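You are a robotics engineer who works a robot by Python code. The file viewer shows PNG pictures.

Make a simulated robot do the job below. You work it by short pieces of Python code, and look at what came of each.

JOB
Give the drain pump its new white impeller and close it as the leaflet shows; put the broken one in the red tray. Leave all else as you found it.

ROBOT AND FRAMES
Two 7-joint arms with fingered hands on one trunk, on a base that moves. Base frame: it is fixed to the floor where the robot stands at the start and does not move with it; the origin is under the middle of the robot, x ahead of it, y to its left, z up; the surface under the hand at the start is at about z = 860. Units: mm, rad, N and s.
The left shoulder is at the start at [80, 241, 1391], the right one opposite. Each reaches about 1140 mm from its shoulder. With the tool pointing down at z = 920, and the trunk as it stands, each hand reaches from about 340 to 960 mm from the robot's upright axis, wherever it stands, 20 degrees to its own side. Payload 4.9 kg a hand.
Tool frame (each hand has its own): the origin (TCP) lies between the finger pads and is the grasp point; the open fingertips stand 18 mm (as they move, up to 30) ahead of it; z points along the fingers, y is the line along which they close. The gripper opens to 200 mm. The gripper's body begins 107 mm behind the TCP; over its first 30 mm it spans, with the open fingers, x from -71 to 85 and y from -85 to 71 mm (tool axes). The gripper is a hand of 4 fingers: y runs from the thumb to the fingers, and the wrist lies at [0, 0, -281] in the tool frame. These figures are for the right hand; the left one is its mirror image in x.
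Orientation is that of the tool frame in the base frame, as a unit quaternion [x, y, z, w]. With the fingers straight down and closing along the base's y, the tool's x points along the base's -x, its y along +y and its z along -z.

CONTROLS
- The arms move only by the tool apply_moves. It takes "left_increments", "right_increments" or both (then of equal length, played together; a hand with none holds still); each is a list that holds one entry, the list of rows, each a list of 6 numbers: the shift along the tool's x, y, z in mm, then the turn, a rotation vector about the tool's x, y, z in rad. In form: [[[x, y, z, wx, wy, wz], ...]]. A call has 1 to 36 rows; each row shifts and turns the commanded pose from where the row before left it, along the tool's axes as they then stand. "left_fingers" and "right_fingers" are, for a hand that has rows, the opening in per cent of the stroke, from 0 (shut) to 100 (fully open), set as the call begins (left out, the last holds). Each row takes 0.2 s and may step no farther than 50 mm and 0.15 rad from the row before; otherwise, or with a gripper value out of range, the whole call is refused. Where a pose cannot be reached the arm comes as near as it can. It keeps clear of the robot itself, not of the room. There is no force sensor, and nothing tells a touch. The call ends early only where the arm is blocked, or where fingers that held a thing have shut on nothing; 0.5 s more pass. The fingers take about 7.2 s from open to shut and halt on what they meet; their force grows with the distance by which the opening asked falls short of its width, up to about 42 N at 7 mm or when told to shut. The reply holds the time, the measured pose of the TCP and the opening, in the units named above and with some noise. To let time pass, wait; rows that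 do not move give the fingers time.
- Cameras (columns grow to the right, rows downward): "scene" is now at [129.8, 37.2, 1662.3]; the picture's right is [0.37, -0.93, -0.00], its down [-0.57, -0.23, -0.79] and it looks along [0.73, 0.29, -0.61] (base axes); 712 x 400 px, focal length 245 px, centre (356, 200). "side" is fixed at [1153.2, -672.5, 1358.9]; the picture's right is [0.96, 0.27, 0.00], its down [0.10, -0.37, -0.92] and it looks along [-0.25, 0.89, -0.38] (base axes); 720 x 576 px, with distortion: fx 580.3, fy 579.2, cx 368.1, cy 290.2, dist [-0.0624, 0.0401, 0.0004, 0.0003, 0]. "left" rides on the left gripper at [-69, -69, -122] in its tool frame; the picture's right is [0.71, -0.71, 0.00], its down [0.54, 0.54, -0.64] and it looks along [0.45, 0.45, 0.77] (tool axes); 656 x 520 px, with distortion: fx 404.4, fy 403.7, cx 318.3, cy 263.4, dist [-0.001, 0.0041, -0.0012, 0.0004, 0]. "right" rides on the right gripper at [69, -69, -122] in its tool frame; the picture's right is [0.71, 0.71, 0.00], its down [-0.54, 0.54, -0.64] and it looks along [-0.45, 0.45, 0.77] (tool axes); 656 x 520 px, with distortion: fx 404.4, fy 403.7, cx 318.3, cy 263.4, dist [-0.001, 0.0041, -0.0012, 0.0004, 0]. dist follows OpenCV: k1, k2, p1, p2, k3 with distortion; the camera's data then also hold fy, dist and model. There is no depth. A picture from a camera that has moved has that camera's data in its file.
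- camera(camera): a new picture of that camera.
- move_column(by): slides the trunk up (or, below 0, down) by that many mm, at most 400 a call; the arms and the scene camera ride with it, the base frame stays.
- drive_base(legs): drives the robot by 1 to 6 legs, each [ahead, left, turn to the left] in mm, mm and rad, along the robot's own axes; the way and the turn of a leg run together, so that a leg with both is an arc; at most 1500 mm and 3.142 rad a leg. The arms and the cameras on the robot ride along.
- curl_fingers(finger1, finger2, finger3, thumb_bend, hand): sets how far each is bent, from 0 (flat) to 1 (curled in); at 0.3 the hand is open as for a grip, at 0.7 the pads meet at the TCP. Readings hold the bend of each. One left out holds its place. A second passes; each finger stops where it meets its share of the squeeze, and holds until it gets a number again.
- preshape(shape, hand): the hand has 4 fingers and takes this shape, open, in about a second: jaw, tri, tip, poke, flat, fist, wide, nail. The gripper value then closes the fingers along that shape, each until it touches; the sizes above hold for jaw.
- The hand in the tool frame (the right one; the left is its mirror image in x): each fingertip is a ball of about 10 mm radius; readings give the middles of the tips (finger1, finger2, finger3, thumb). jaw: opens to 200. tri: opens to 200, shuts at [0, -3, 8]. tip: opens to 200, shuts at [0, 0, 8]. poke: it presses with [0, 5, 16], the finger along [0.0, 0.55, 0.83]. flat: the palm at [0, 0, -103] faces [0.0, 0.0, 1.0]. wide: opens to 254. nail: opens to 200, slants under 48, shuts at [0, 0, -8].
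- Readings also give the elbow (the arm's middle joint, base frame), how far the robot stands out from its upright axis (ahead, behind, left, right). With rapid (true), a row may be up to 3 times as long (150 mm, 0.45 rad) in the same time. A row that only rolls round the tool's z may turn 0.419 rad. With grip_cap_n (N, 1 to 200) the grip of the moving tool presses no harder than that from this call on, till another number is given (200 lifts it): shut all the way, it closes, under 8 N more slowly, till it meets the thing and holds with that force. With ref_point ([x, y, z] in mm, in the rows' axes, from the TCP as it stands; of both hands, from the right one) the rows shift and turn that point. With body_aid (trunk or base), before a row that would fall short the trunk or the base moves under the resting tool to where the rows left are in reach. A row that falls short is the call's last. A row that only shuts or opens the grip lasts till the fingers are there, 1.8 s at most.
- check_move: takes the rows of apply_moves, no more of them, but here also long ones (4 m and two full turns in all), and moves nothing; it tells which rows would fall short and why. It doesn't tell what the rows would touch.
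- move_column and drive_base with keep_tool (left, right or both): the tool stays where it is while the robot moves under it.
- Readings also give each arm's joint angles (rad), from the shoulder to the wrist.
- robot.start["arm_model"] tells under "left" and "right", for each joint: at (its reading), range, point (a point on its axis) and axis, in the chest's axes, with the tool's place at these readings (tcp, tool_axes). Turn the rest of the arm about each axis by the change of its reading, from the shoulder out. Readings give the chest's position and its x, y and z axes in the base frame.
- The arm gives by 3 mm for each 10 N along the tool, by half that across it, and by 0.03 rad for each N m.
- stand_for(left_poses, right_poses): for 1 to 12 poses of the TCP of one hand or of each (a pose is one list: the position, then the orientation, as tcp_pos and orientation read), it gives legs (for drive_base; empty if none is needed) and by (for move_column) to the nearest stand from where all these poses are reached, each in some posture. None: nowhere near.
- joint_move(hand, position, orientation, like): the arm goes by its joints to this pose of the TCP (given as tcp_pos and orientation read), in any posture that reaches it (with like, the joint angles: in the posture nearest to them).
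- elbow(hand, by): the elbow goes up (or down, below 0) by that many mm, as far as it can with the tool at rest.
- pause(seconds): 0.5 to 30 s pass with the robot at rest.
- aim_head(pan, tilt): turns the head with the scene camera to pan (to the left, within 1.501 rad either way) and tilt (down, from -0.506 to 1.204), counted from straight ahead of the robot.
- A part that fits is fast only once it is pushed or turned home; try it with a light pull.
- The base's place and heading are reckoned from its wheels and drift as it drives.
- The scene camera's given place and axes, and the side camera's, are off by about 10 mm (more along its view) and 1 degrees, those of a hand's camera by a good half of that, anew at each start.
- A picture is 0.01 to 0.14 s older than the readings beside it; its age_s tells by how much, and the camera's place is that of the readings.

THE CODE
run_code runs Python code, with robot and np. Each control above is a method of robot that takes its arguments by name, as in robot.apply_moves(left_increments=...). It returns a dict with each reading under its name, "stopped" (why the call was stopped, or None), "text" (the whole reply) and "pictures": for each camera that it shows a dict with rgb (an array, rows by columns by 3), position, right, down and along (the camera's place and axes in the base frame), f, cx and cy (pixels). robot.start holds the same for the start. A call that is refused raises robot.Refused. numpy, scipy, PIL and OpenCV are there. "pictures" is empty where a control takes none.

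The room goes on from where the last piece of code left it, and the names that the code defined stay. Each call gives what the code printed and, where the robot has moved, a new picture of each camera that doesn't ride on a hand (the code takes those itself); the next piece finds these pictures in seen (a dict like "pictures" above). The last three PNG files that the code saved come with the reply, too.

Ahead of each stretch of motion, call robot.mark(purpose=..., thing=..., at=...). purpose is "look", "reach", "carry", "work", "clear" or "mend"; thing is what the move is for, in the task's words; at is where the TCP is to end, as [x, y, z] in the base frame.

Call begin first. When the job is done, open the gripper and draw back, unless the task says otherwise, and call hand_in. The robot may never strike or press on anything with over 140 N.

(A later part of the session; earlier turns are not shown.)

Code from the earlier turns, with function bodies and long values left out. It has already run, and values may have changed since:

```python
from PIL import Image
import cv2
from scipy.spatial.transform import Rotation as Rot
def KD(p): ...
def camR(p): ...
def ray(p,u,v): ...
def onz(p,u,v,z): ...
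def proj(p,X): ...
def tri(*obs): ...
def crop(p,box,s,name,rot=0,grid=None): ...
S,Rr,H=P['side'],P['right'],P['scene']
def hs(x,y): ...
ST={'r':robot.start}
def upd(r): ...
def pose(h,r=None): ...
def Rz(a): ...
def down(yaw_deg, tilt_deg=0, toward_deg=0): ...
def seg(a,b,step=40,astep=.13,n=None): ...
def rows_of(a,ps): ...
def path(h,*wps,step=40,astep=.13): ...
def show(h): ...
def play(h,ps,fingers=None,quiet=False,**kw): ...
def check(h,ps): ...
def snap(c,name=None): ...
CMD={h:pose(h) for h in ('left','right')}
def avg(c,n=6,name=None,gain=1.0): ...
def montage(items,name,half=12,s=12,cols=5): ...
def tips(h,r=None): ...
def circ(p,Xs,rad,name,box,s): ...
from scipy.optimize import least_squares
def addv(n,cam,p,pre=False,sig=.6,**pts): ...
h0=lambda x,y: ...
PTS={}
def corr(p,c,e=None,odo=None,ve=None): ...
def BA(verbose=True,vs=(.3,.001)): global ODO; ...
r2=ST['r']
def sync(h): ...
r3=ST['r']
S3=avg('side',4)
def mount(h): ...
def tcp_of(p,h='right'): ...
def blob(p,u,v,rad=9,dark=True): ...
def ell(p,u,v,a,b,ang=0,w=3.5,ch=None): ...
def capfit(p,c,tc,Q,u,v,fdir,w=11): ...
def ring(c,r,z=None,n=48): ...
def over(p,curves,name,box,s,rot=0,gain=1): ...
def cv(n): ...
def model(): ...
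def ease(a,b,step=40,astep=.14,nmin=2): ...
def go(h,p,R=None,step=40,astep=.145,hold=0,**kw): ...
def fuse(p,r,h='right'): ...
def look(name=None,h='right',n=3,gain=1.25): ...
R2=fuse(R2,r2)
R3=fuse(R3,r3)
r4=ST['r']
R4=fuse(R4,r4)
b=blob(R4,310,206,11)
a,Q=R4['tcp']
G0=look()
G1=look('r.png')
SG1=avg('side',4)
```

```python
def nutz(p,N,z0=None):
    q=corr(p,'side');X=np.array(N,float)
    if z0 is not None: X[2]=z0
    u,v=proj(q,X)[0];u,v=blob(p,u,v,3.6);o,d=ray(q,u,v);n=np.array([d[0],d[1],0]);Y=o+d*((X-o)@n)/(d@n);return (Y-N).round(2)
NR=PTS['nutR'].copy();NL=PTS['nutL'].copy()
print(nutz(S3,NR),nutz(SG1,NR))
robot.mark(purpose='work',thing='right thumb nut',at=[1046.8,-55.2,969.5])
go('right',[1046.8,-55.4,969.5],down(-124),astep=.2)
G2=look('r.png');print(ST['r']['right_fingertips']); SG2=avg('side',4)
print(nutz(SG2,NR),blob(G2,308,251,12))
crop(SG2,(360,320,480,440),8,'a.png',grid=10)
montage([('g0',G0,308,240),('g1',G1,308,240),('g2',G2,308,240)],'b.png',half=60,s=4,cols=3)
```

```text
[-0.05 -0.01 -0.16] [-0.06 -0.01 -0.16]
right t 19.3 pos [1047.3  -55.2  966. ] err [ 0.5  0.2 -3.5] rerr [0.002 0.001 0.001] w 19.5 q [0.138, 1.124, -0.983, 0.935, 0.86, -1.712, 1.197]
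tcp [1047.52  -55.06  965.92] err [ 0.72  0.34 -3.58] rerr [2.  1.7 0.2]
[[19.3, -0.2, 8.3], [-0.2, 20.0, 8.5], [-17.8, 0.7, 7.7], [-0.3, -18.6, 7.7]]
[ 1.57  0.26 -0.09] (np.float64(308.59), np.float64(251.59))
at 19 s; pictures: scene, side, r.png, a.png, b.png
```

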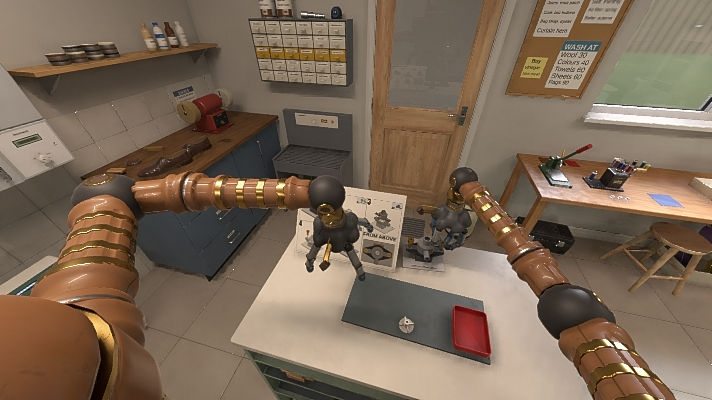

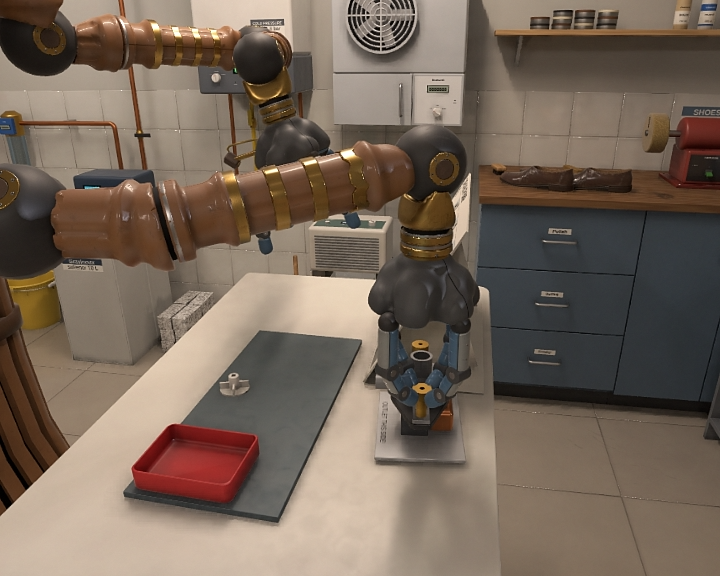

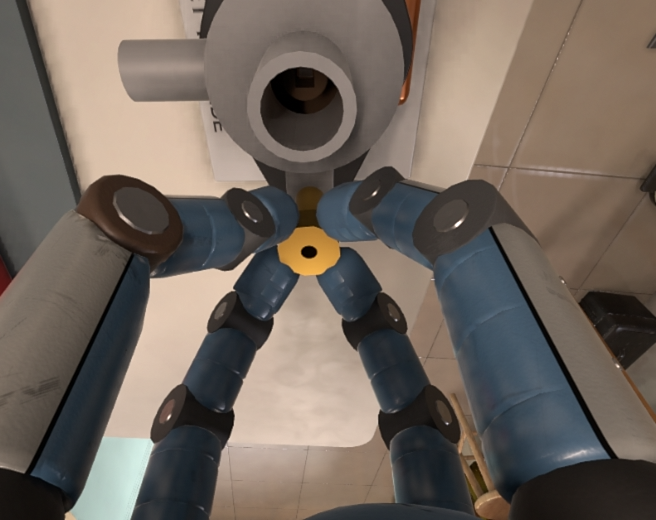

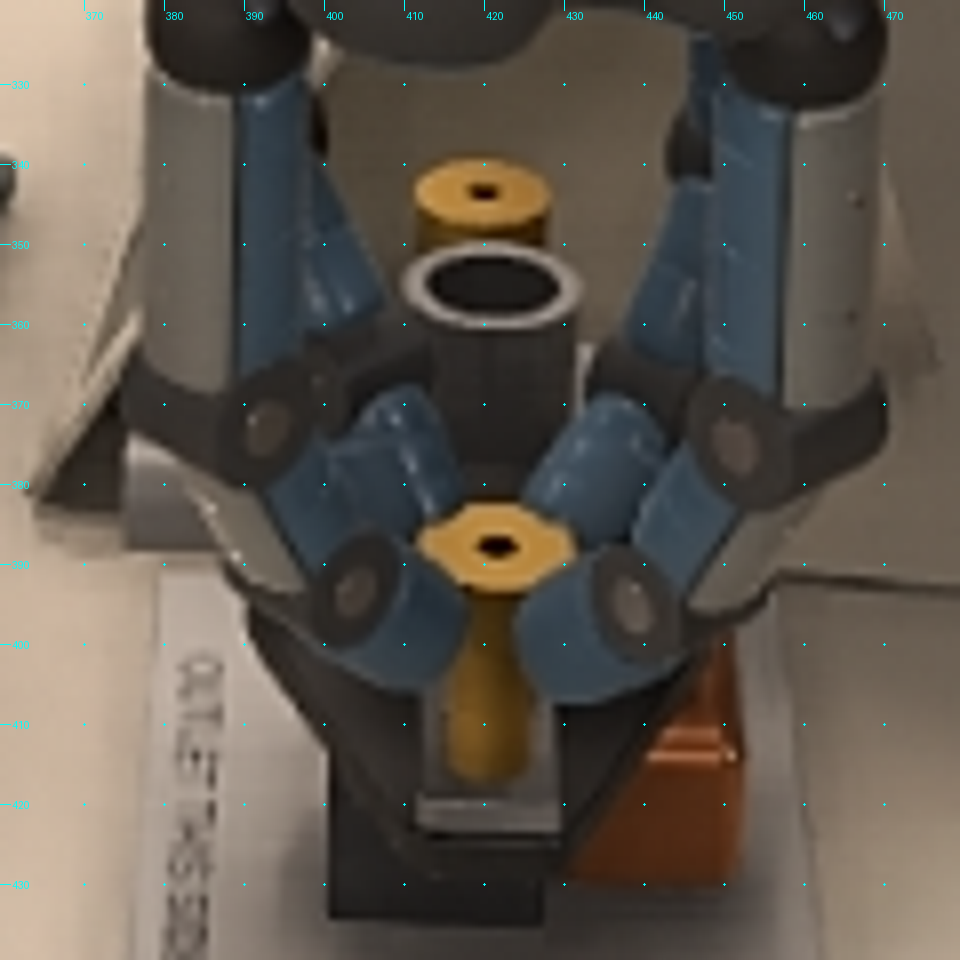

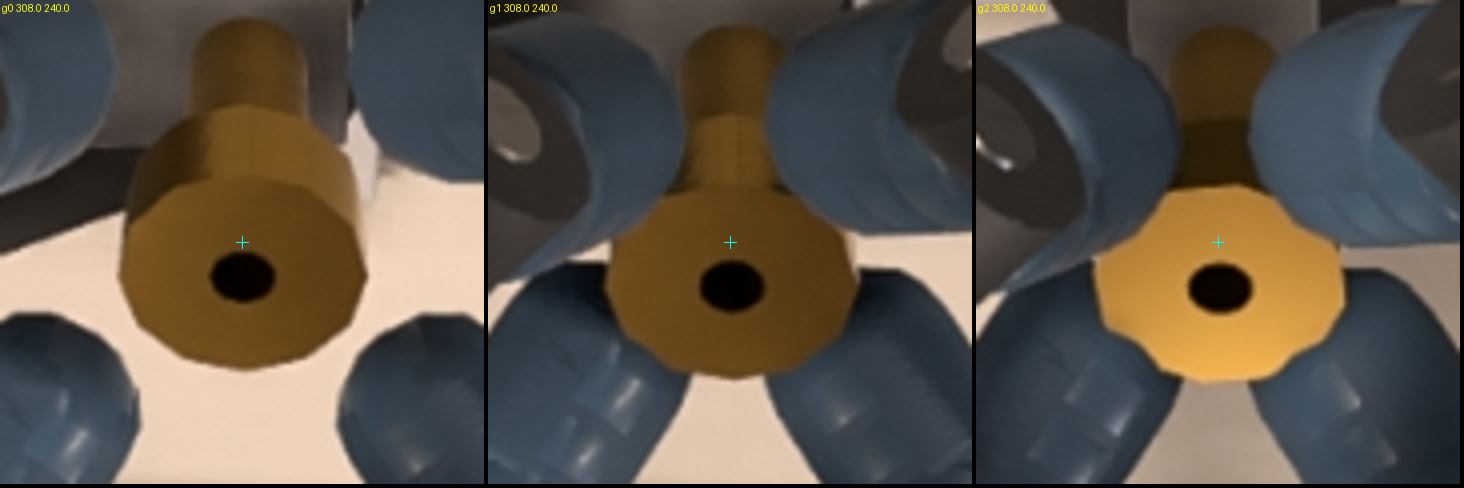

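```python
def shift(pa,pb,box):
    a=cv2.cvtColor(pa['rgb'],cv2.COLOR_RGB2GRAY).astype(np.float32);b=cv2.cvtColor(pb['rgb'],cv2.COLOR_RGB2GRAY).astype(np.float32)
    T=a[box[1]:box[3],box[0]:box[2]];W=np.array([[1,0,box[0]],[0,1,box[1]]],np.float32)
    cc,W=cv2.findTransformECC(T,b,W,cv2.MOTION_TRANSLATION,(3,100,1e-6),None,1);return (W[:,2]-box[:2]).round(2),round(cc,3)
SG2=avg('side',12)
for n,b in dict(nutR=(416,385,426,391),nutL=(411,338,429,348),inlet=(410,350,431,361),ear=(407,418,430,428),pNR=(368,450,385,468),pFR=(452,452,470,470),pNL=(374,386,385,398),text=(376,398,390,445)).items(): print(n,shift(SG1,SG2,b))
def topview(p,c,z,half=20,s=20,yaw=0,gain=1):
    k=(np.arange(2*half*s)+.5)/s-half;A,B=np.meshgrid(k,k)  # image up = +x, left = +y (turned by yaw)
    X=Rz(yaw).apply(np.c_[-B.ravel(),-A.ravel(),0*A.ravel()])+[c[0],c[1],z];uv=proj(p,X).astype(np.float32).reshape(A.shape+(2,))
    return np.clip(cv2.remap(p['rgb'],uv[...,0],uv[...,1],cv2.INTER_CUBIC)*float(gain),0,255).astype(np.uint8)
ims=[]
for g in (G0,G1,G2):
    q=corr(g,'right');c=onz(q,*blob(g,308,250,12),963.6);print(c);ims.append(topview(q,c,963.6,16,15))
Image.fromarray(np.hstack(ims)).save('a.png')
```

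```text
nutR (array([1.28, 0.06]), 0.988)
nutL (array([0.18, 0.09]), 0.989)
inlet (array([0.66, 0.15]), 0.982)
ear (array([1.28, 0.15]), 0.954)
pNR (array([1.47, 0.61]), 0.978)
pFR (array([1.37, 0.03]), 0.975)
pNL (array([0.34, 0.46]), 0.993)
text (array([0.63, 0.46]), 0.896)
[1046.842  -55.197  963.6  ]
[1047.409  -54.646  963.6  ]
[1048.334  -53.735  963.6  ]
at 19 s; pictures: a.png
```

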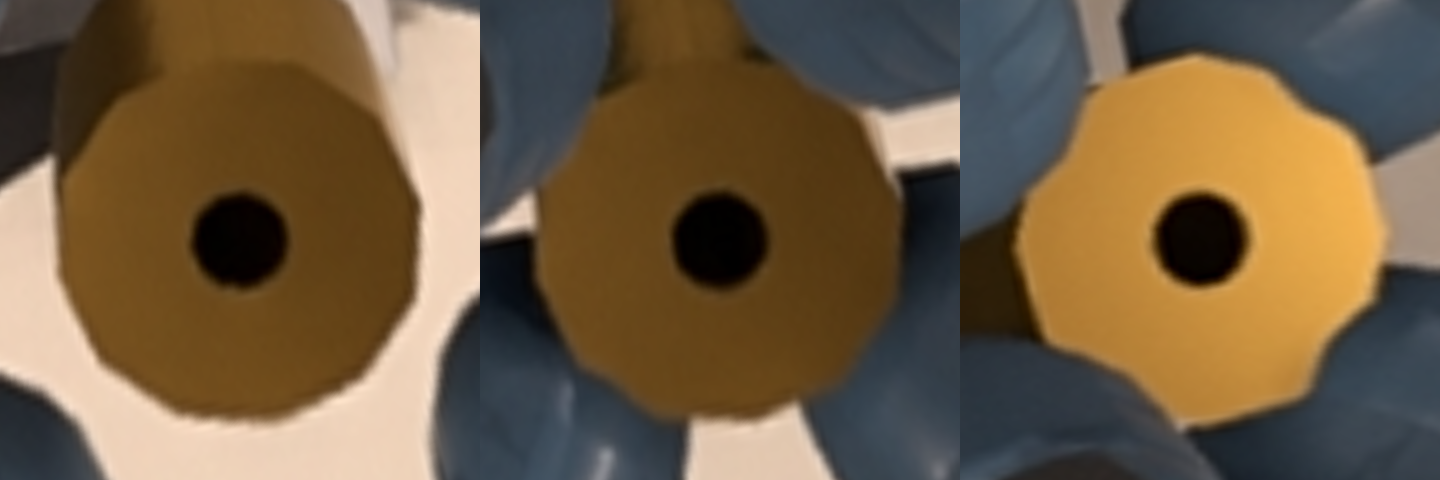

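```python
BX=dict(nutR=(416,385,426,391),nutL=(411,338,429,348),inlet=(410,350,431,361),ear=(407,418,430,428),pNR=(368,450,385,468),pFR=(452,452,470,470),pNL=(374,386,385,398))
def shifts(a,b):
    for n,bx in BX.items():
        try: print(n,shift(a,b,bx),end='; ')
        except Exception as e: print(n,'fail',end='; ')
    print()
go('right',[1047.6,-55,972.5],step=2)
G3=look('r.png');print(ST['r']['right_fingertips']); SG3=avg('side',8)
print(blob(G3,308,251,12)); shifts(SG2,SG3)
crop(SG3,(360,320,480,480),7,'a.png',grid=10)
```

```text
right t 19.9 pos [1048.8  -53.5  969.8] err [ 1.2  1.5 -2.7] rerr [0.002 0.001 0.002] w 19.5 q [0.134, 1.127, -0.979, 0.934, 0.862, -1.716, 1.197]
tcp [1048.99  -53.04  969.78] err [ 1.39  1.96 -2.72] rerr [2.1 0.9 1.2]
[[19.9, -0.9, 7.7], [0.6, 18.5, 8.0], [-17.1, 2.1, 8.3], [-0.5, -19.3, 7.7]]
(np.float64(308.06), np.float64(249.82))
nutR fail; nutL (array([ 0.13, -0.78]), 0.977); inlet fail; ear (array([ 0.72, -2.26]), 0.885); pNR (array([ 1.5 , -0.57]), 0.963); pFR (array([ 1.02, -1.31]), 0.961); pNL (array([-0.16, -0.64]), 0.925);
at 20 s; pictures: scene, side, r.png, a.png
```

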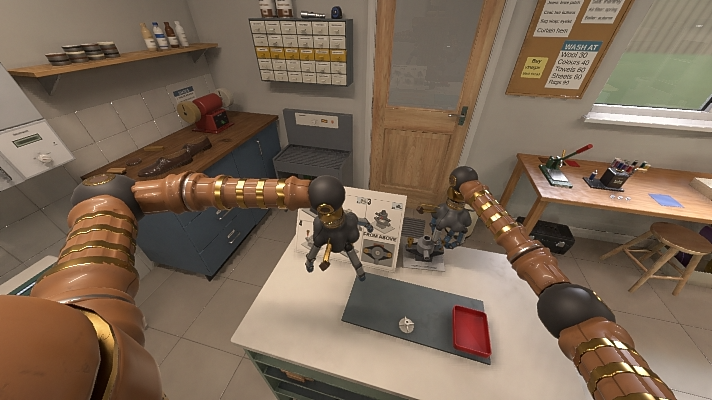

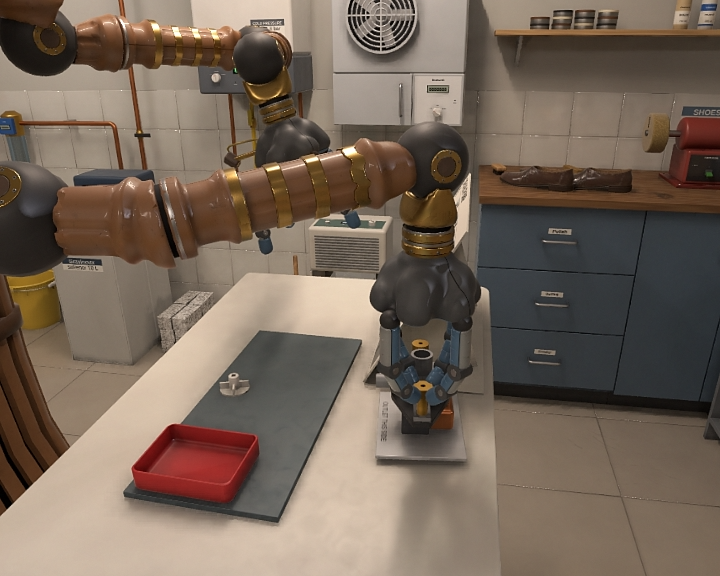

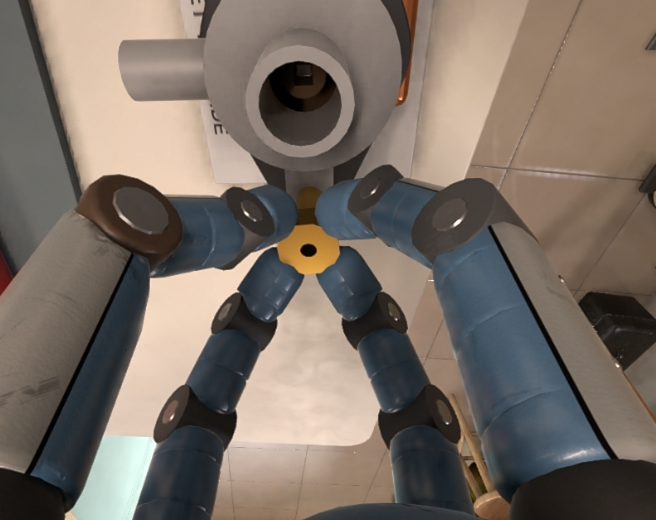

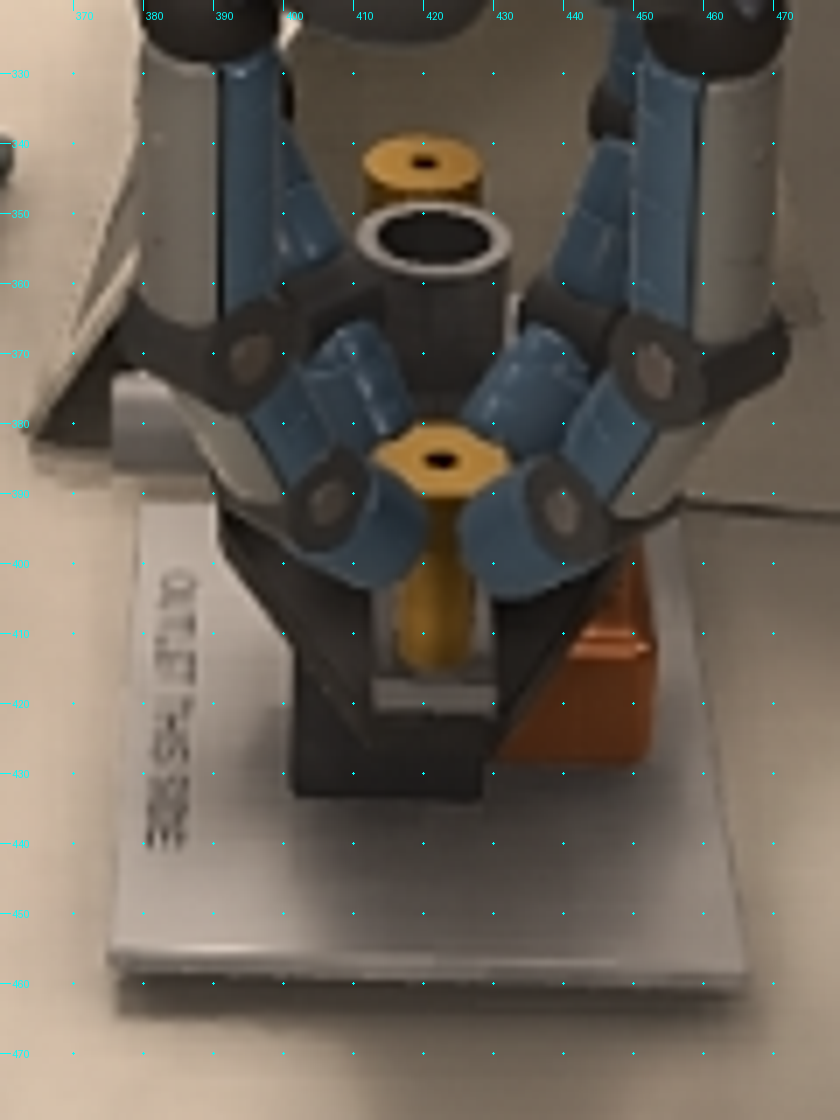

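```python
def shift(pa,pb,box,m=14,guess=(0,0)):
    a=cv2.cvtColor(pa['rgb'],cv2.COLOR_RGB2GRAY).astype(np.float32);b=cv2.cvtColor(pb['rgb'],cv2.COLOR_RGB2GRAY).astype(np.float32)
    gx,gy=int(round(guess[0])),int(round(guess[1]))
    T=a[box[1]:box[3],box[0]:box[2]]
    Rm=cv2.matchTemplate(pb['rgb'][box[1]+gy-m:box[3]+gy+m,box[0]+gx-m:box[2]+gx+m],pa['rgb'][box[1]:box[3],box[0]:box[2]],cv2.TM_CCOEFF_NORMED)
    j,i=np.unravel_index(Rm.argmax(),Rm.shape)
    W=np.array([[1,0,box[0]+gx+i-m],[0,1,box[1]+gy+j-m]],np.float32)
    cc,W=cv2.findTransformECC(T,b,W,cv2.MOTION_TRANSLATION,(3,100,1e-6),None,1);return (W[:,2]-box[:2]).round(2),round(cc,3)
P0={k:v.copy() for k,v in PTS.items()}; C0=(P0['nutR']+P0['nutL'])/2; YAW0=np.arctan2(*(P0['nutL']-P0['nutR'])[1::-1])-np.pi/2
PUMP=np.zeros(3)
def pp(k,s=None):
    s=PUMP if s is None else s; X=P0[k] if isinstance(k,str) else np.array(k,float); return C0+Rz(s[2]).apply(X-C0)+[s[0],s[1],0]
def track(p,keys=('nutL','pNR','pFR','pNL'),ref=None):
    global PUMP
    ref=ref or SG1; q=corr(p,'side');ob={}
    for k in keys:
        try:
            d,c=shift(ref,p,BX[k],6,proj(q,pp(k))[0]-proj(q,P0[k])[0])
            if c>.85: ob[k]=d
        except Exception: pass
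    f=lambda s:np.concatenate([proj(q,pp(k,s))[0]-proj(q,P0[k])[0]-d for k,d in ob.items()])
    s=least_squares(f,PUMP,x_scale=[1,1,.01]);PUMP=s.x
    print('pump',PUMP[:2].round(2),'yaw',np.degrees(YAW0+PUMP[2]).round(2),list(ob),'res',np.abs(s.fun).max().round(2))
go('right',[1047.2,-55.2,966.5],step=4)
play('right',[CMD['right']],fingers=16)
G4=look('r.png'); SG4=avg('side',8); shifts(SG1,SG4); track(SG4); print(nutz(SG4,pp('nutR')),pp('nutR'))
q=corr(G4,'right');c=onz(q,*blob(G4,308,250,12),963.8);print(c);Image.fromarray(topview(q,c,963.8,16,15)).save('a.png')
```

```text
right t 20.5 pos [1048.7  -55.7  966.9] err [ 1.5 -0.5  0.4] rerr [0.004 0.002 0.001] w 19.5 q [0.136, 1.124, -0.979, 0.932, 0.859, -1.712, 1.196]
right t 22.0 pos [1048.8  -54.8  966.8] err [1.6 0.4 0.3] rerr [ 0.002  0.001 -0.004] w 31.6 q [0.134, 1.124, -0.977, 0.93, 0.859, -1.712, 1.197]
tcp [1048.45  -54.66  966.75] err [1.25 0.54 0.25] rerr [ 2.3  1.9 -2.7]
nutR (array([2.25, 0.1 ]), 0.988); nutL (array([0.29, 0.11]), 0.985); inlet (array([1.11, 0.18]), 0.984); ear (array([2.35, 0.21]), 0.945); pNR (array([2.56, 0.88]), 0.985); pFR (array([ 2.31, -0.14]), 0.972); pNL (array([-9.75, -4.08]), 0.928); 
pump [ 1.42 -0.25] yaw 12.62 ['nutL', 'pNR', 'pFR', 'pNL'] res 0.42
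[-0.01 -0.    0.19] [1049.563  -55.164  963.552]
[1049.515  -54.378  963.8  ]
at 22 s; pictures: scene, side, r.png, a.png
```

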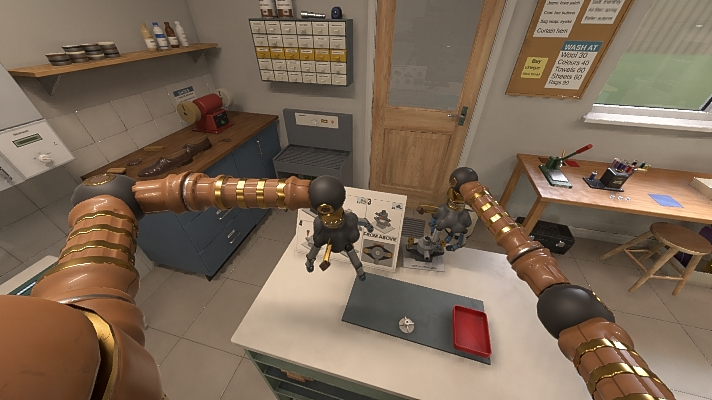

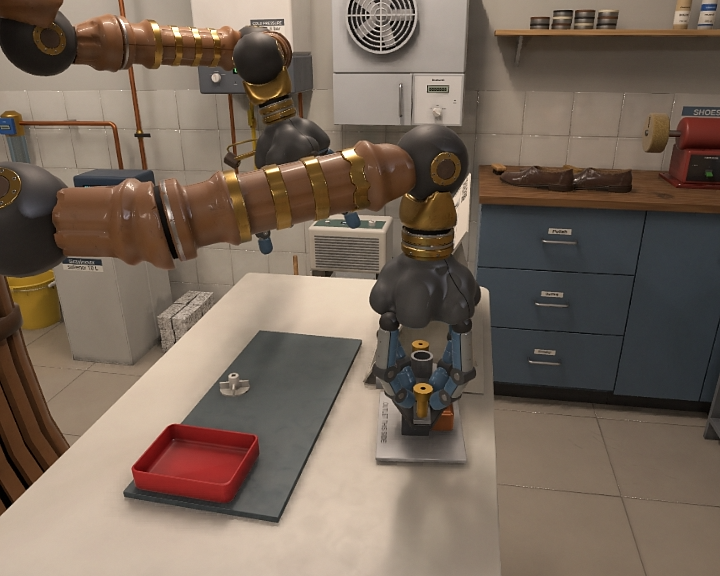

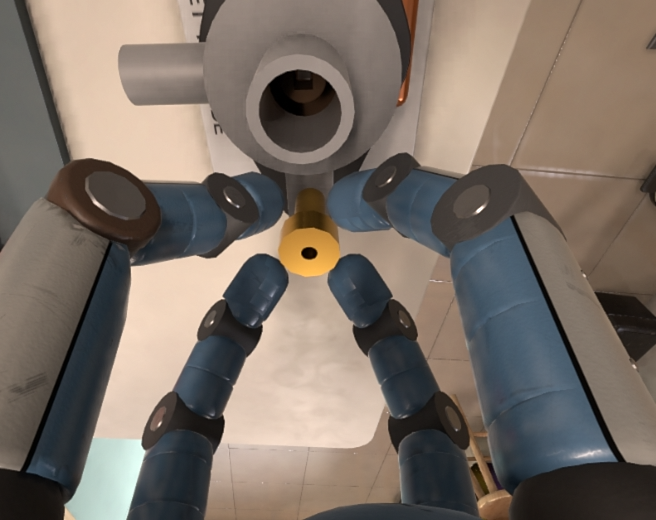

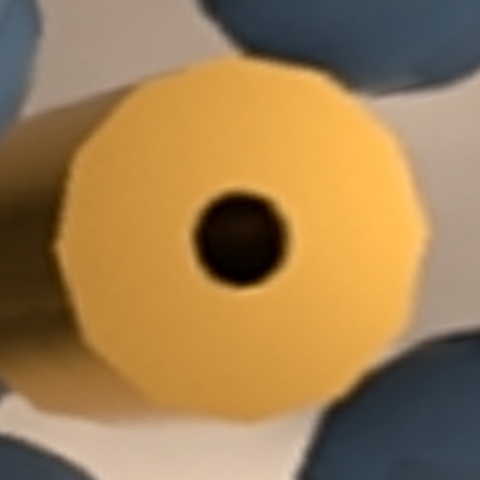

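```python
def off(yaw): return np.array([np.interp(yaw,[-214,-124],[-.5,1.0]),.6,0])
def rollpath(N,y0,y1,z0,z1,hop=0,astep=.36):
    ps=ease((np.zeros(3),Rz(0)),(np.array([1.,0,0]),Rz(0)),step=astep/abs(np.radians(y1-y0)));out=[]
    for p,_ in ps:
        s=p[0];y=y0+(y1-y0)*s;z=z0+(z1-z0)*s+hop*min(1,s/.12,(1-s)/.15)
        out.append((np.array([N[0],N[1],z])-off(y),down(y)))
    return out
N=pp('nutR')
play('right',rollpath(N,-124,-227,968,971,hop=9))
play('right',[CMD['right']],fingers=0,grip_cap_n=15)
Ga=look()
play('right',rollpath(N,-227,-107,971,971.5,astep=.3))
Gb=look('r.png');print(ST['r']['right_fingertips']);Sb=avg('side',8);track(Sb,('nutL','pNR','pFR','inlet'));print(nutz(Sb,pp('nutR')))
montage([('a',Ga,308,240),('b',Gb,308,240)],'b.png',half=60,s=4,cols=3)
crop(Sb,(360,320,480,480),6,'a.png',grid=10)
```

```text
Traceback (most recent call last):
  File "code23", line 10, in <module>
    play('right',rollpath(N,-124,-227,968,971,hop=9))
    ~~~~^^^^^^^^^^^^^^^^^^^^^^^^^^^^^^^^^^^^^^^^^^^^^
  File "code5", line 38, in play
    r=upd(robot.apply_moves(**a,**kw)); CMD[h]=c[-1]
          ~~~~~~~~~~~~~~~~~^^^^^^^^^^
Refused: row 1 steps farther than a row can; nothing moved
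at 22 s; pictures: scene, side
```

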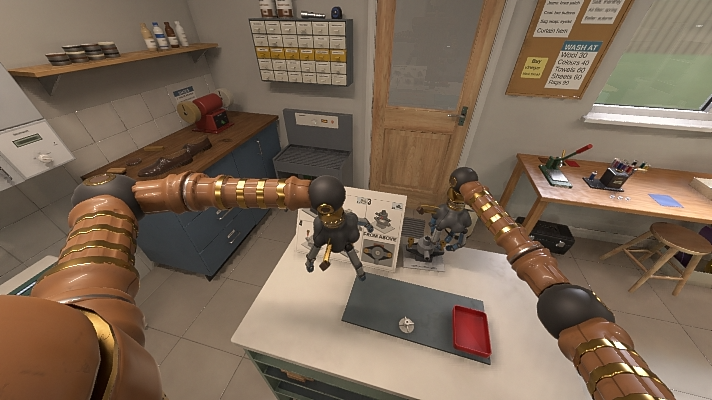

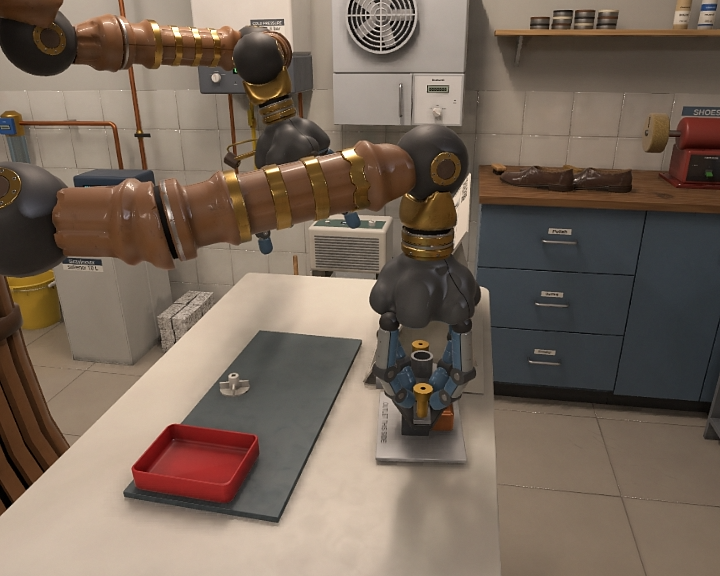

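```python
def rollpath(N,y0,y1,z0,z1,hop=0,astep=.36):
    sg=np.sign(y1-y0);a,b=y0+sg*5,y1-sg*6;n=int(np.ceil(abs(np.radians(b-a))/astep))
    ys=list(np.linspace(a,b,n+1))+[y1];out=[]
    for i,y in enumerate(ys):
        s=(y-y0)/(y1-y0);z=z0+(z1-z0)*s
        if hop and i<len(ys)-1: z=z1+hop
        out.append((np.array([N[0],N[1],z])-off(y),down(y)))
    return out
play('right',rollpath(N,-124,-227,968,971,hop=8))
play('right',[CMD['right']],fingers=0,grip_cap_n=15)
Ga=look()
play('right',rollpath(N,-227,-107,971,971.5,astep=.3))
Gb=look('r.png');print(ST['r']['right_fingertips']);Sb=avg('side',8);track(Sb,('nutL','pNR','pFR','inlet'));print(nutz(Sb,pp('nutR')))
montage([('a',Ga,308,240),('b',Gb,308,240)],'b.png',half=60,s=4,cols=3)
crop(Sb,(360,320,480,480),6,'a.png',grid=10)
```

```text
right t 23.9 pos [1050.1  -55.5  972.1] err [0.037 0.264 1.1  ] rerr [-0.002  0.001 -0.002] w 31.6 q [0.052, 1.051, -0.712, 0.927, 0.618, -1.794, 2.906]
right t 25.6 pos [1050.6  -55.2  970.5] err [ 0.537  0.564 -0.5  ] rerr [-0.001  0.003 -0.002] w 21.3 q [0.051, 1.051, -0.712, 0.922, 0.62, -1.794, 2.902]
tcp [1049.8   -54.93  970.42] err [-0.27  0.84 -0.58] rerr [-1.2  2.5 -2.1]
right t 27.9 pos [1049.4  -54.9  970.8] err [ 0.837  0.864 -0.7  ] rerr [-0.    -0.003 -0.004] w 21.3 q [0.152, 1.15, -1.038, 0.935, 0.915, -1.696, 0.922]
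tcp [1049.21  -54.63  970.31] err [ 0.64  1.14 -1.19] rerr [ 0.4 -1.2 -1.8]
[[19.5, 0.6, 6.6], [0.1, 19.8, 7.7], [-18.4, 0.3, 8.5], [0.1, -18.4, 6.9]]
pump [ 1.61 -0.8 ] yaw 12.26 ['nutL', 'pNR', 'pFR', 'inlet'] res 0.09
[-0.67 -0.11 -0.35]
at 28 s; pictures: scene, side, r.png, b.png, a.png
```

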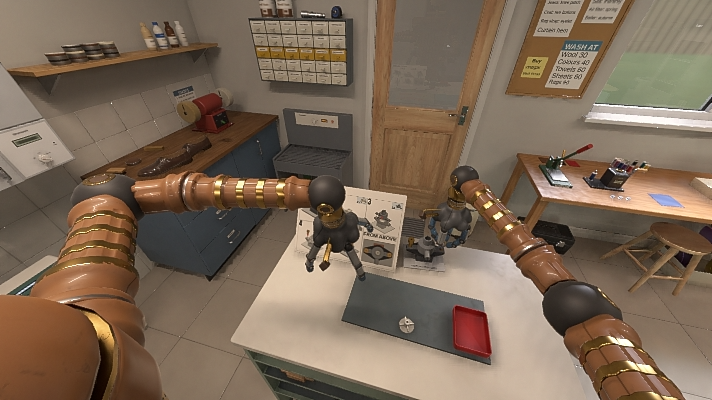

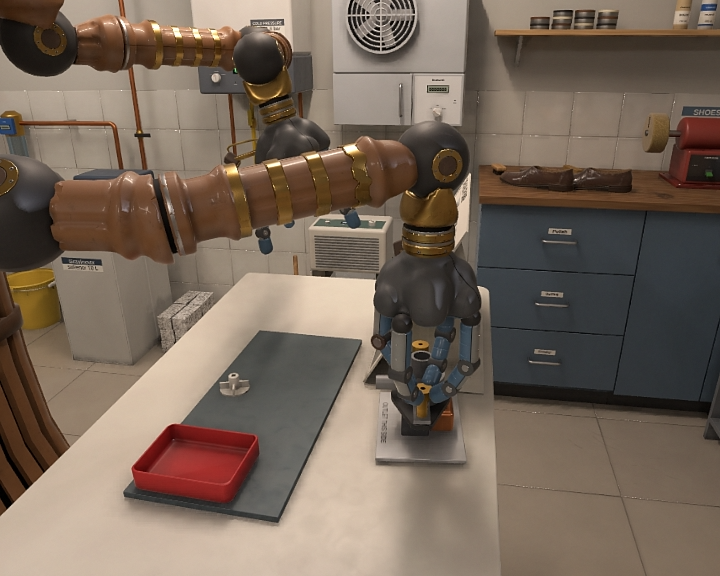

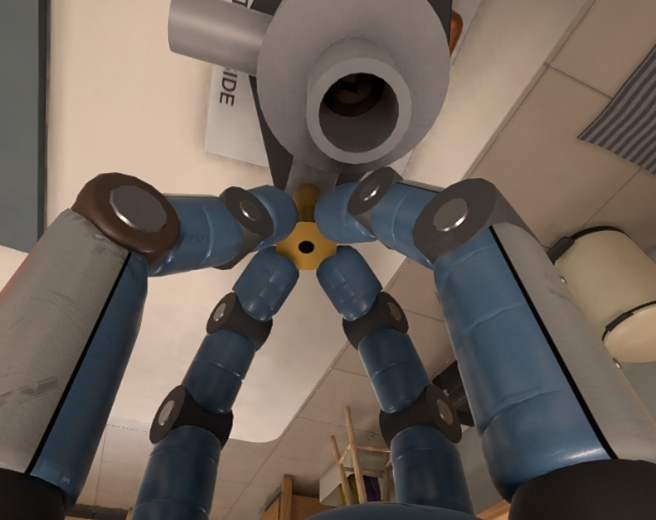

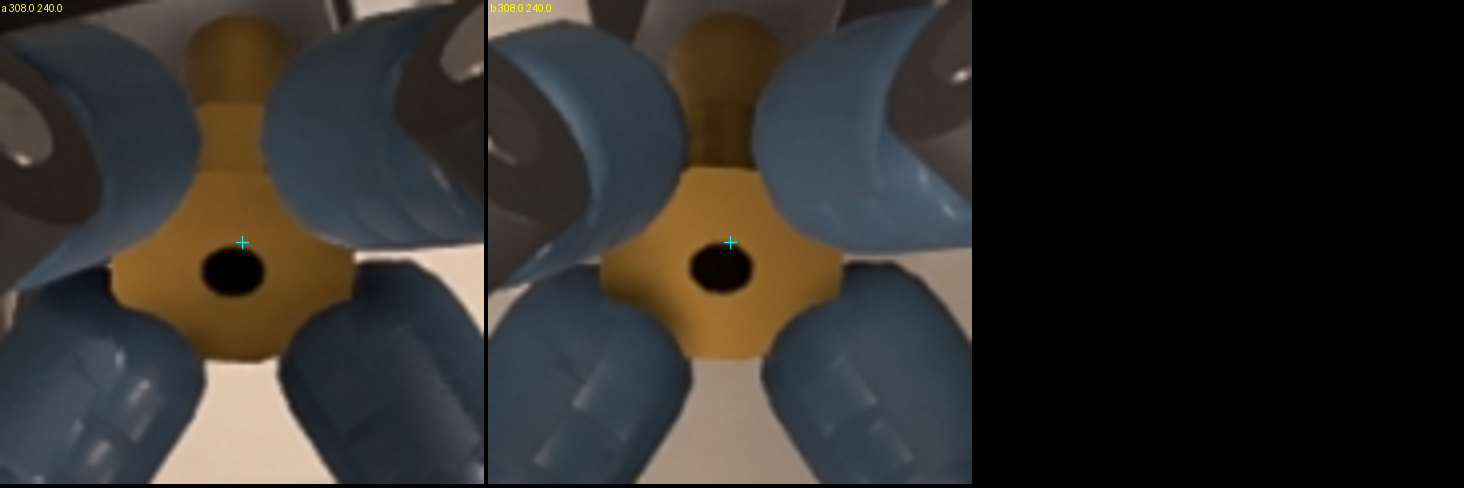

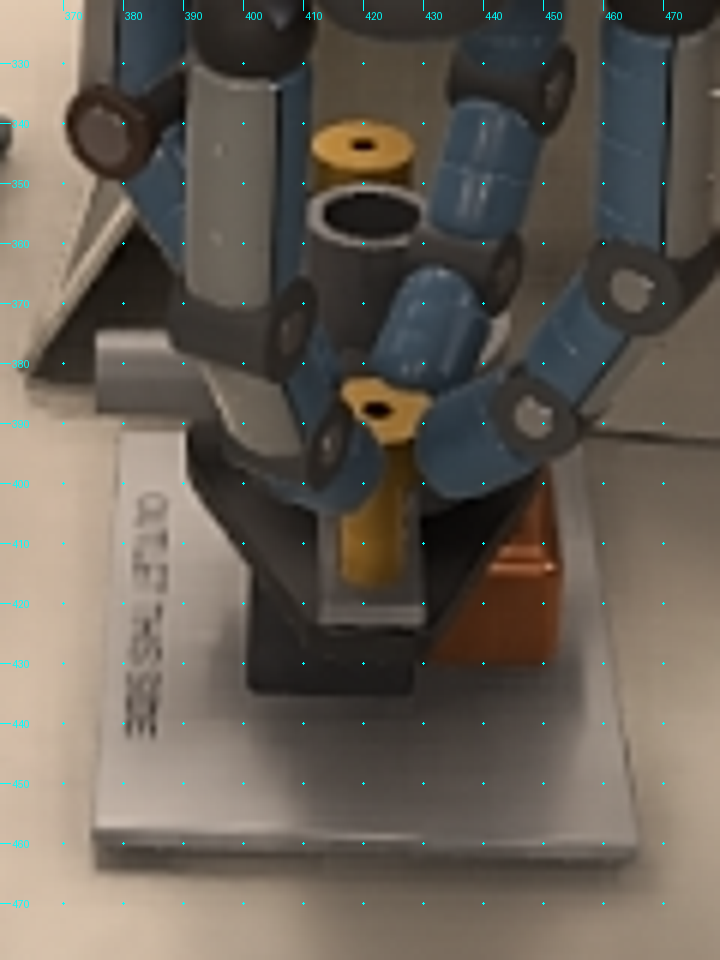

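```python
def rise(p):
    q=corr(p,'side');g=proj(q,pp('nutR'))[0]-proj(q,P0['nutR'])[0]
    a=shift(SG1,p,(417,386,424,390),4,g);b=shift(SG1,p,(408,419,430,427),4,g);return a,b,round(float(b[0][1]-a[0][1])*1.52,2)
for p in (S3,SG2,SG3,SG4,Sb): print(rise(p))
print(ST['r']['text'])
```

```text
((array([-0.  , -0.01]), 0.999), (array([-0.02, -0.02]), 0.86), -0.02)
((array([1.3 , 0.07]), 0.99), (array([1.24, 0.15]), 0.957), 0.12)
((array([ 2.19, -2.51]), 0.976), (array([ 2.13, -2.15]), 0.91), 0.55)
((array([2.27, 0.11]), 0.993), (array([2.36, 0.18]), 0.945), 0.11)
((array([2.12, 0.09]), 0.985), (array([1.99, 0.63]), 0.877), 0.82)
time_s: 27.9
left_tcp_pos: [797.8, 254.7, 1083.6]
left_orientation: [0.88, 0.449, 0.148, 0.049]
left_gripper_width: 199.9
left_shape: jaw
left_bend: [0.3, 0.3, 0.3, 0.3]
left_fingertips: [[-109.4, -0.2, 8.1], [0.0, 109.8, 7.6], [110.1, 0.5, 7.4], [0.2, -109.8, 8.7]]
left_joint angles: [1.075, 1.529, -1.641, 2.283, 1.176, -1.482, 0.604]
left_elbow: [516.0, 613.2, 1372.2]
right_tcp_pos: [1049.4, -54.9, 970.8]
right_orientation: [0.805, 0.593, 0.001, 0.001]
right_gripper_width: 21.3
right_shape: jaw
right_bend: [0.67, 0.67, 0.66, 0.66]
right_fingertips: [[19.5, 0.6, 6.6], [0.1, 19.8, 7.7], [-18.4, 0.3, 8.5], [0.1, -18.4, 6.9]]
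right_joint angles: [0.152, 1.15, -1.038, 0.935, 0.915, -1.696, 0.922]
right_elbow: [687.3, -270.6, 1226.9]
right joints allow a turn about the tool's z of: [2.269, -4.014]
trunk travel left (down, up): [-409.0, 431.0]
robot x, y, heading: [193.3, -2.6, 0.004]
stands out: [933.0, 300.0, 689.0, 361.0]
chest position: [197.8, 0.1, 1390.8]
chest axes: [[1.0, -0.0006, -0.0059], [0.0006, 1.0, -0.0016], [0.0059, 0.0016, 1.0]]
head pan, tilt: [0.38, 0.654]
at 28 s; pictures: none, as the robot has not moved
```

```python
def stroke(N,z,ya=-227,yb=-107,dz=1.2,cap=15,opening=16):
    play('right',[(CMD['right'][0]-[0,0,.8*np.sign(dz)],CMD['right'][1])],fingers=opening,quiet=True)
    play('right',rollpath(N,yb,ya,z,z,hop=8,astep=.4),quiet=True)
    play('right',[CMD['right']],fingers=0,grip_cap_n=cap,quiet=True)
    a=look()
    play('right',rollpath(N,ya,yb,z,z+dz,astep=.33))
    return a,look('r.png')
def rel(a,b):
    n=np.array(blob(b,306,247,10))-blob(a,306,247,10)
    print('nut',n,'inlet',shift(a,b,(310,65,410,160)),'plate',shift(a,b,(200,65,245,160)),'ear',shift(a,b,(275,150,335,182)))
Gb1=Gb
Ga,Gb=stroke(pp('nutR'),970.8); rel(Gb1,Gb)
Sb=avg('side',8);track(Sb,('nutL','pNR','pFR','inlet'));print(rise(Sb))
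montage([('a',Ga,308,230),('b',Gb,308,230),('b1',Gb1,308,230)],'b.png',half=60,s=4,cols=3)
```

```text
tcp [1050.62  -55.74  970.59] err [ 0.74  0.66 -0.21] rerr [ 2.3 -1.1  0.4]
right t 35.1 pos [1048.6  -54.2  971.8] err [ 0.22   2.198 -0.2  ] rerr [0.    0.    0.001] w 19.9 q [0.145, 1.145, -1.018, 0.93, 0.897, -1.703, 0.909]
tcp [1048.89  -54.63  971.74] err [ 0.51  1.76 -0.26] rerr [-0.6  0.1  1.9]
nut [0.56 2.09] inlet (array([1.1 , 3.78]), 0.992) plate (array([1.06, 1.63]), 0.993) ear (array([0.52, 2.37]), 0.987)
pump [ 1.54 -0.8 ] yaw 12.27 ['nutL', 'pNR', 'pFR', 'inlet'] res 0.1
((array([ 1.99, -0.22]), 0.979), (array([2.01, 0.65]), 0.88), 1.32)
at 35 s; pictures: scene, side, r.png, b.png
```

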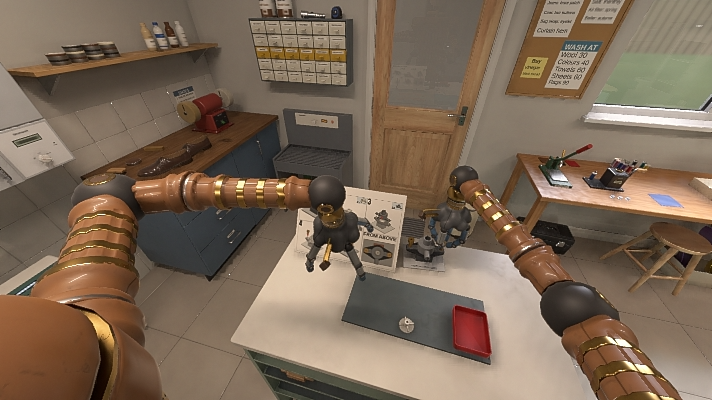

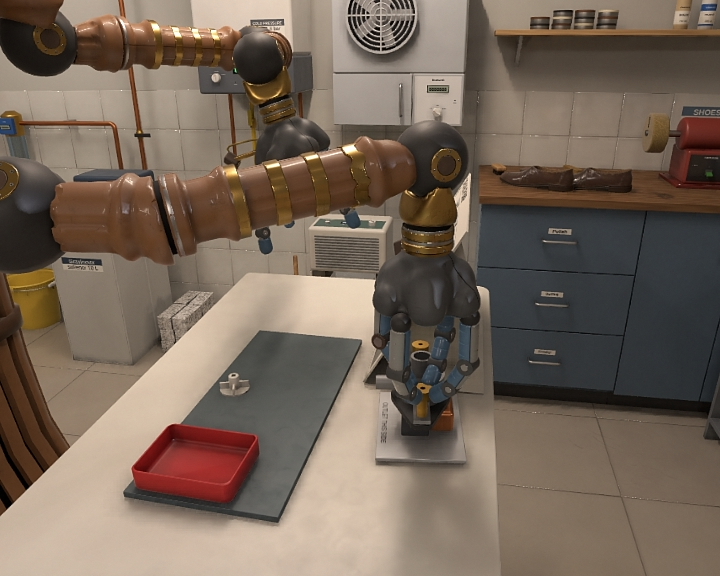

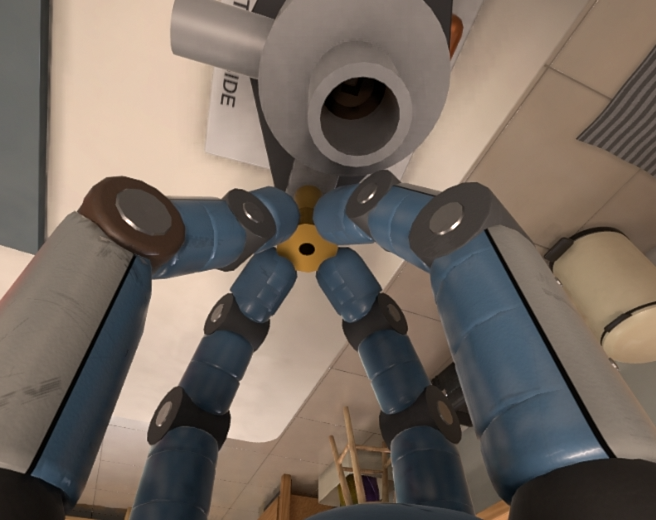

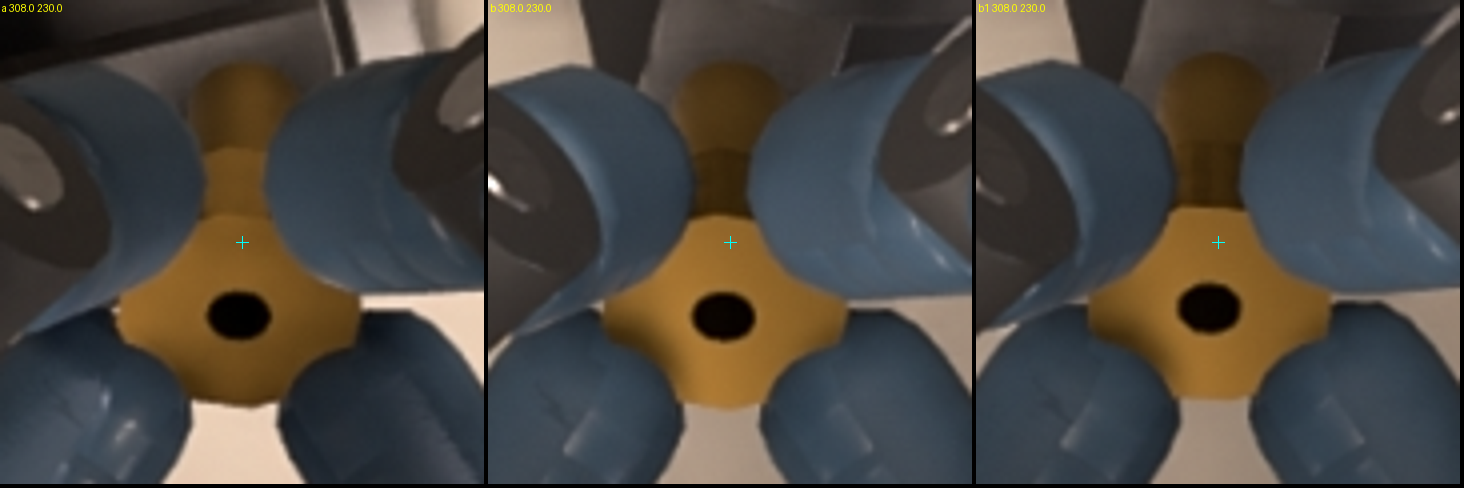

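```python
play('right',[(CMD['right'][0]+[0,-.6,1.5],CMD['right'][1])])
Gc=look();rel(Gb,Gc)
Sc=avg('side',8);track(Sc,('nutL','pNR','pFR','inlet'));print(rise(Sc))
```

```text
right t 35.5 pos [1048.6  -54.4  972. ] err [ 0.22   2.598 -1.5  ] rerr [0.    0.    0.001] w 19.9 q [0.147, 1.143, -1.018, 0.935, 0.897, -1.707, 0.911]
tcp [1048.87  -54.8   971.93] err [ 0.49  2.2  -1.57] rerr [-0.2  0.7  1.7]
nut [ 0.44 -0.57] inlet (array([ 0.88, -0.71]), 0.999) plate (array([ 0.64, -0.37]), 0.994) ear (array([ 0.74, -0.71]), 0.992)
pump [ 1.52 -0.83] yaw 12.29 ['nutL', 'pNR', 'pFR', 'inlet'] res 0.17
((array([ 2.03, -0.22]), 0.966), (array([1.97, 0.68]), 0.875), 1.37)
at 35 s; pictures: scene, side
```

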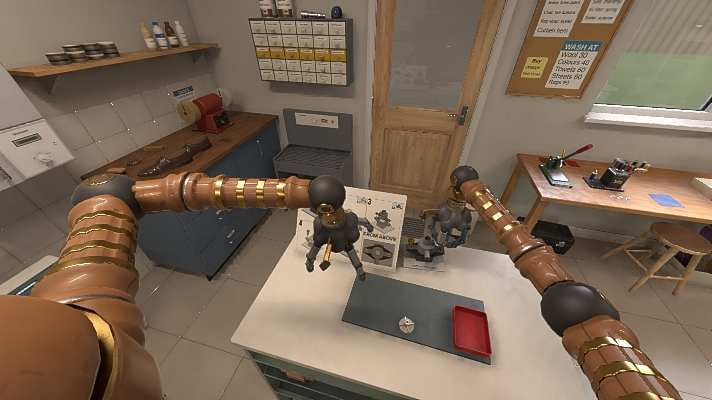

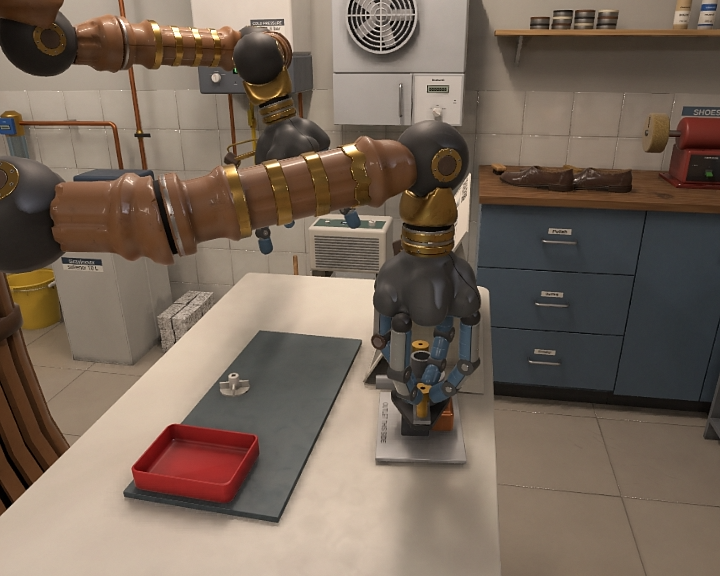

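```python
def nutpos(*gs): return tri(*[(corr(g,'right'),*blob(g,307,249,11)) for g in gs])
print(nutpos(Ga,Gb,Gc),pp('nutR'))
last=1.37;z=971.2;turned=320
for k in range(2):
    N=pp('nutR')+[0,.8,0]
    Ga,Gb=stroke(N,z,dz=2.3);turned+=120
    Sb=avg('side',8);track(Sb,('nutL','pNR','pFR','inlet'));ri=rise(Sb);print(turned,ri,nutpos(Ga,Gb))
    if ri[2]-last>1.0 or ri[2]-last<.15: break
    z+=ri[2]-last;last=ri[2]
montage([('a',Ga,308,230),('b',Gb,308,230)],'b.png',half=60,s=4,cols=3)
crop(Sb,(360,320,480,480),6,'a.png',grid=10)
```

```text
(array([1049.813,  -56.14 ,  963.845]), [0.0, 0.0, 0.0]) [1049.319  -55.824  963.552]
tcp [1049.5   -54.56  972.  ] err [-0.32  1.06  0.8 ] rerr [-3.6  4.2 -3.3]
right t 41.7 pos [1047.9  -57.2  972.6] err [-0.419 -1.576 -0.9  ] rerr [-0.005 -0.004  0.   ] w 21.4 q [0.15, 1.148, -1.033, 0.939, 0.904, -1.702, 0.922]
tcp [1048.66  -56.32  973.  ] err [ 0.34 -0.7  -0.5 ] rerr [-5.2 -3.1 -0.2]
pump [ 1.88 -0.79] yaw 12.52 ['nutL', 'pNR', 'pFR', 'inlet'] res 0.16
440 ((array([ 2.67, -0.35]), 0.938), (array([2.38, 0.68]), 0.878), 1.57) (array([1049.684,  -55.825,  965.03 ]), [0.4, 0.4])
tcp [1051.06  -54.35  970.8 ] err [ 0.65  1.18 -0.6 ] rerr [ 0.1  2.5 -3.3]
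right t 48.8 pos [1048.1  -56.4  971.7] err [-0.818 -0.869 -2.   ] rerr [ 0.001 -0.002  0.003] w 21.4 q [0.154, 1.148, -1.033, 0.941, 0.911, -1.7, 0.913]
tcp [1049.05  -55.87  971.31] err [ 0.13 -0.33 -2.39] rerr [ 1.1 -0.7  5.1]
pump [ 2.55 -1.2 ] yaw 13.0 ['nutL', 'pNR', 'pFR', 'inlet'] res 0.18
560 ((array([ 3.55, -0.29]), 0.972), (array([3.35, 0.95]), 0.91), 1.88) (array([1050.824,  -55.763,  964.875]), [0.1, 0.1])
at 49 s; pictures: scene, side, r.png, b.png, a.png
```

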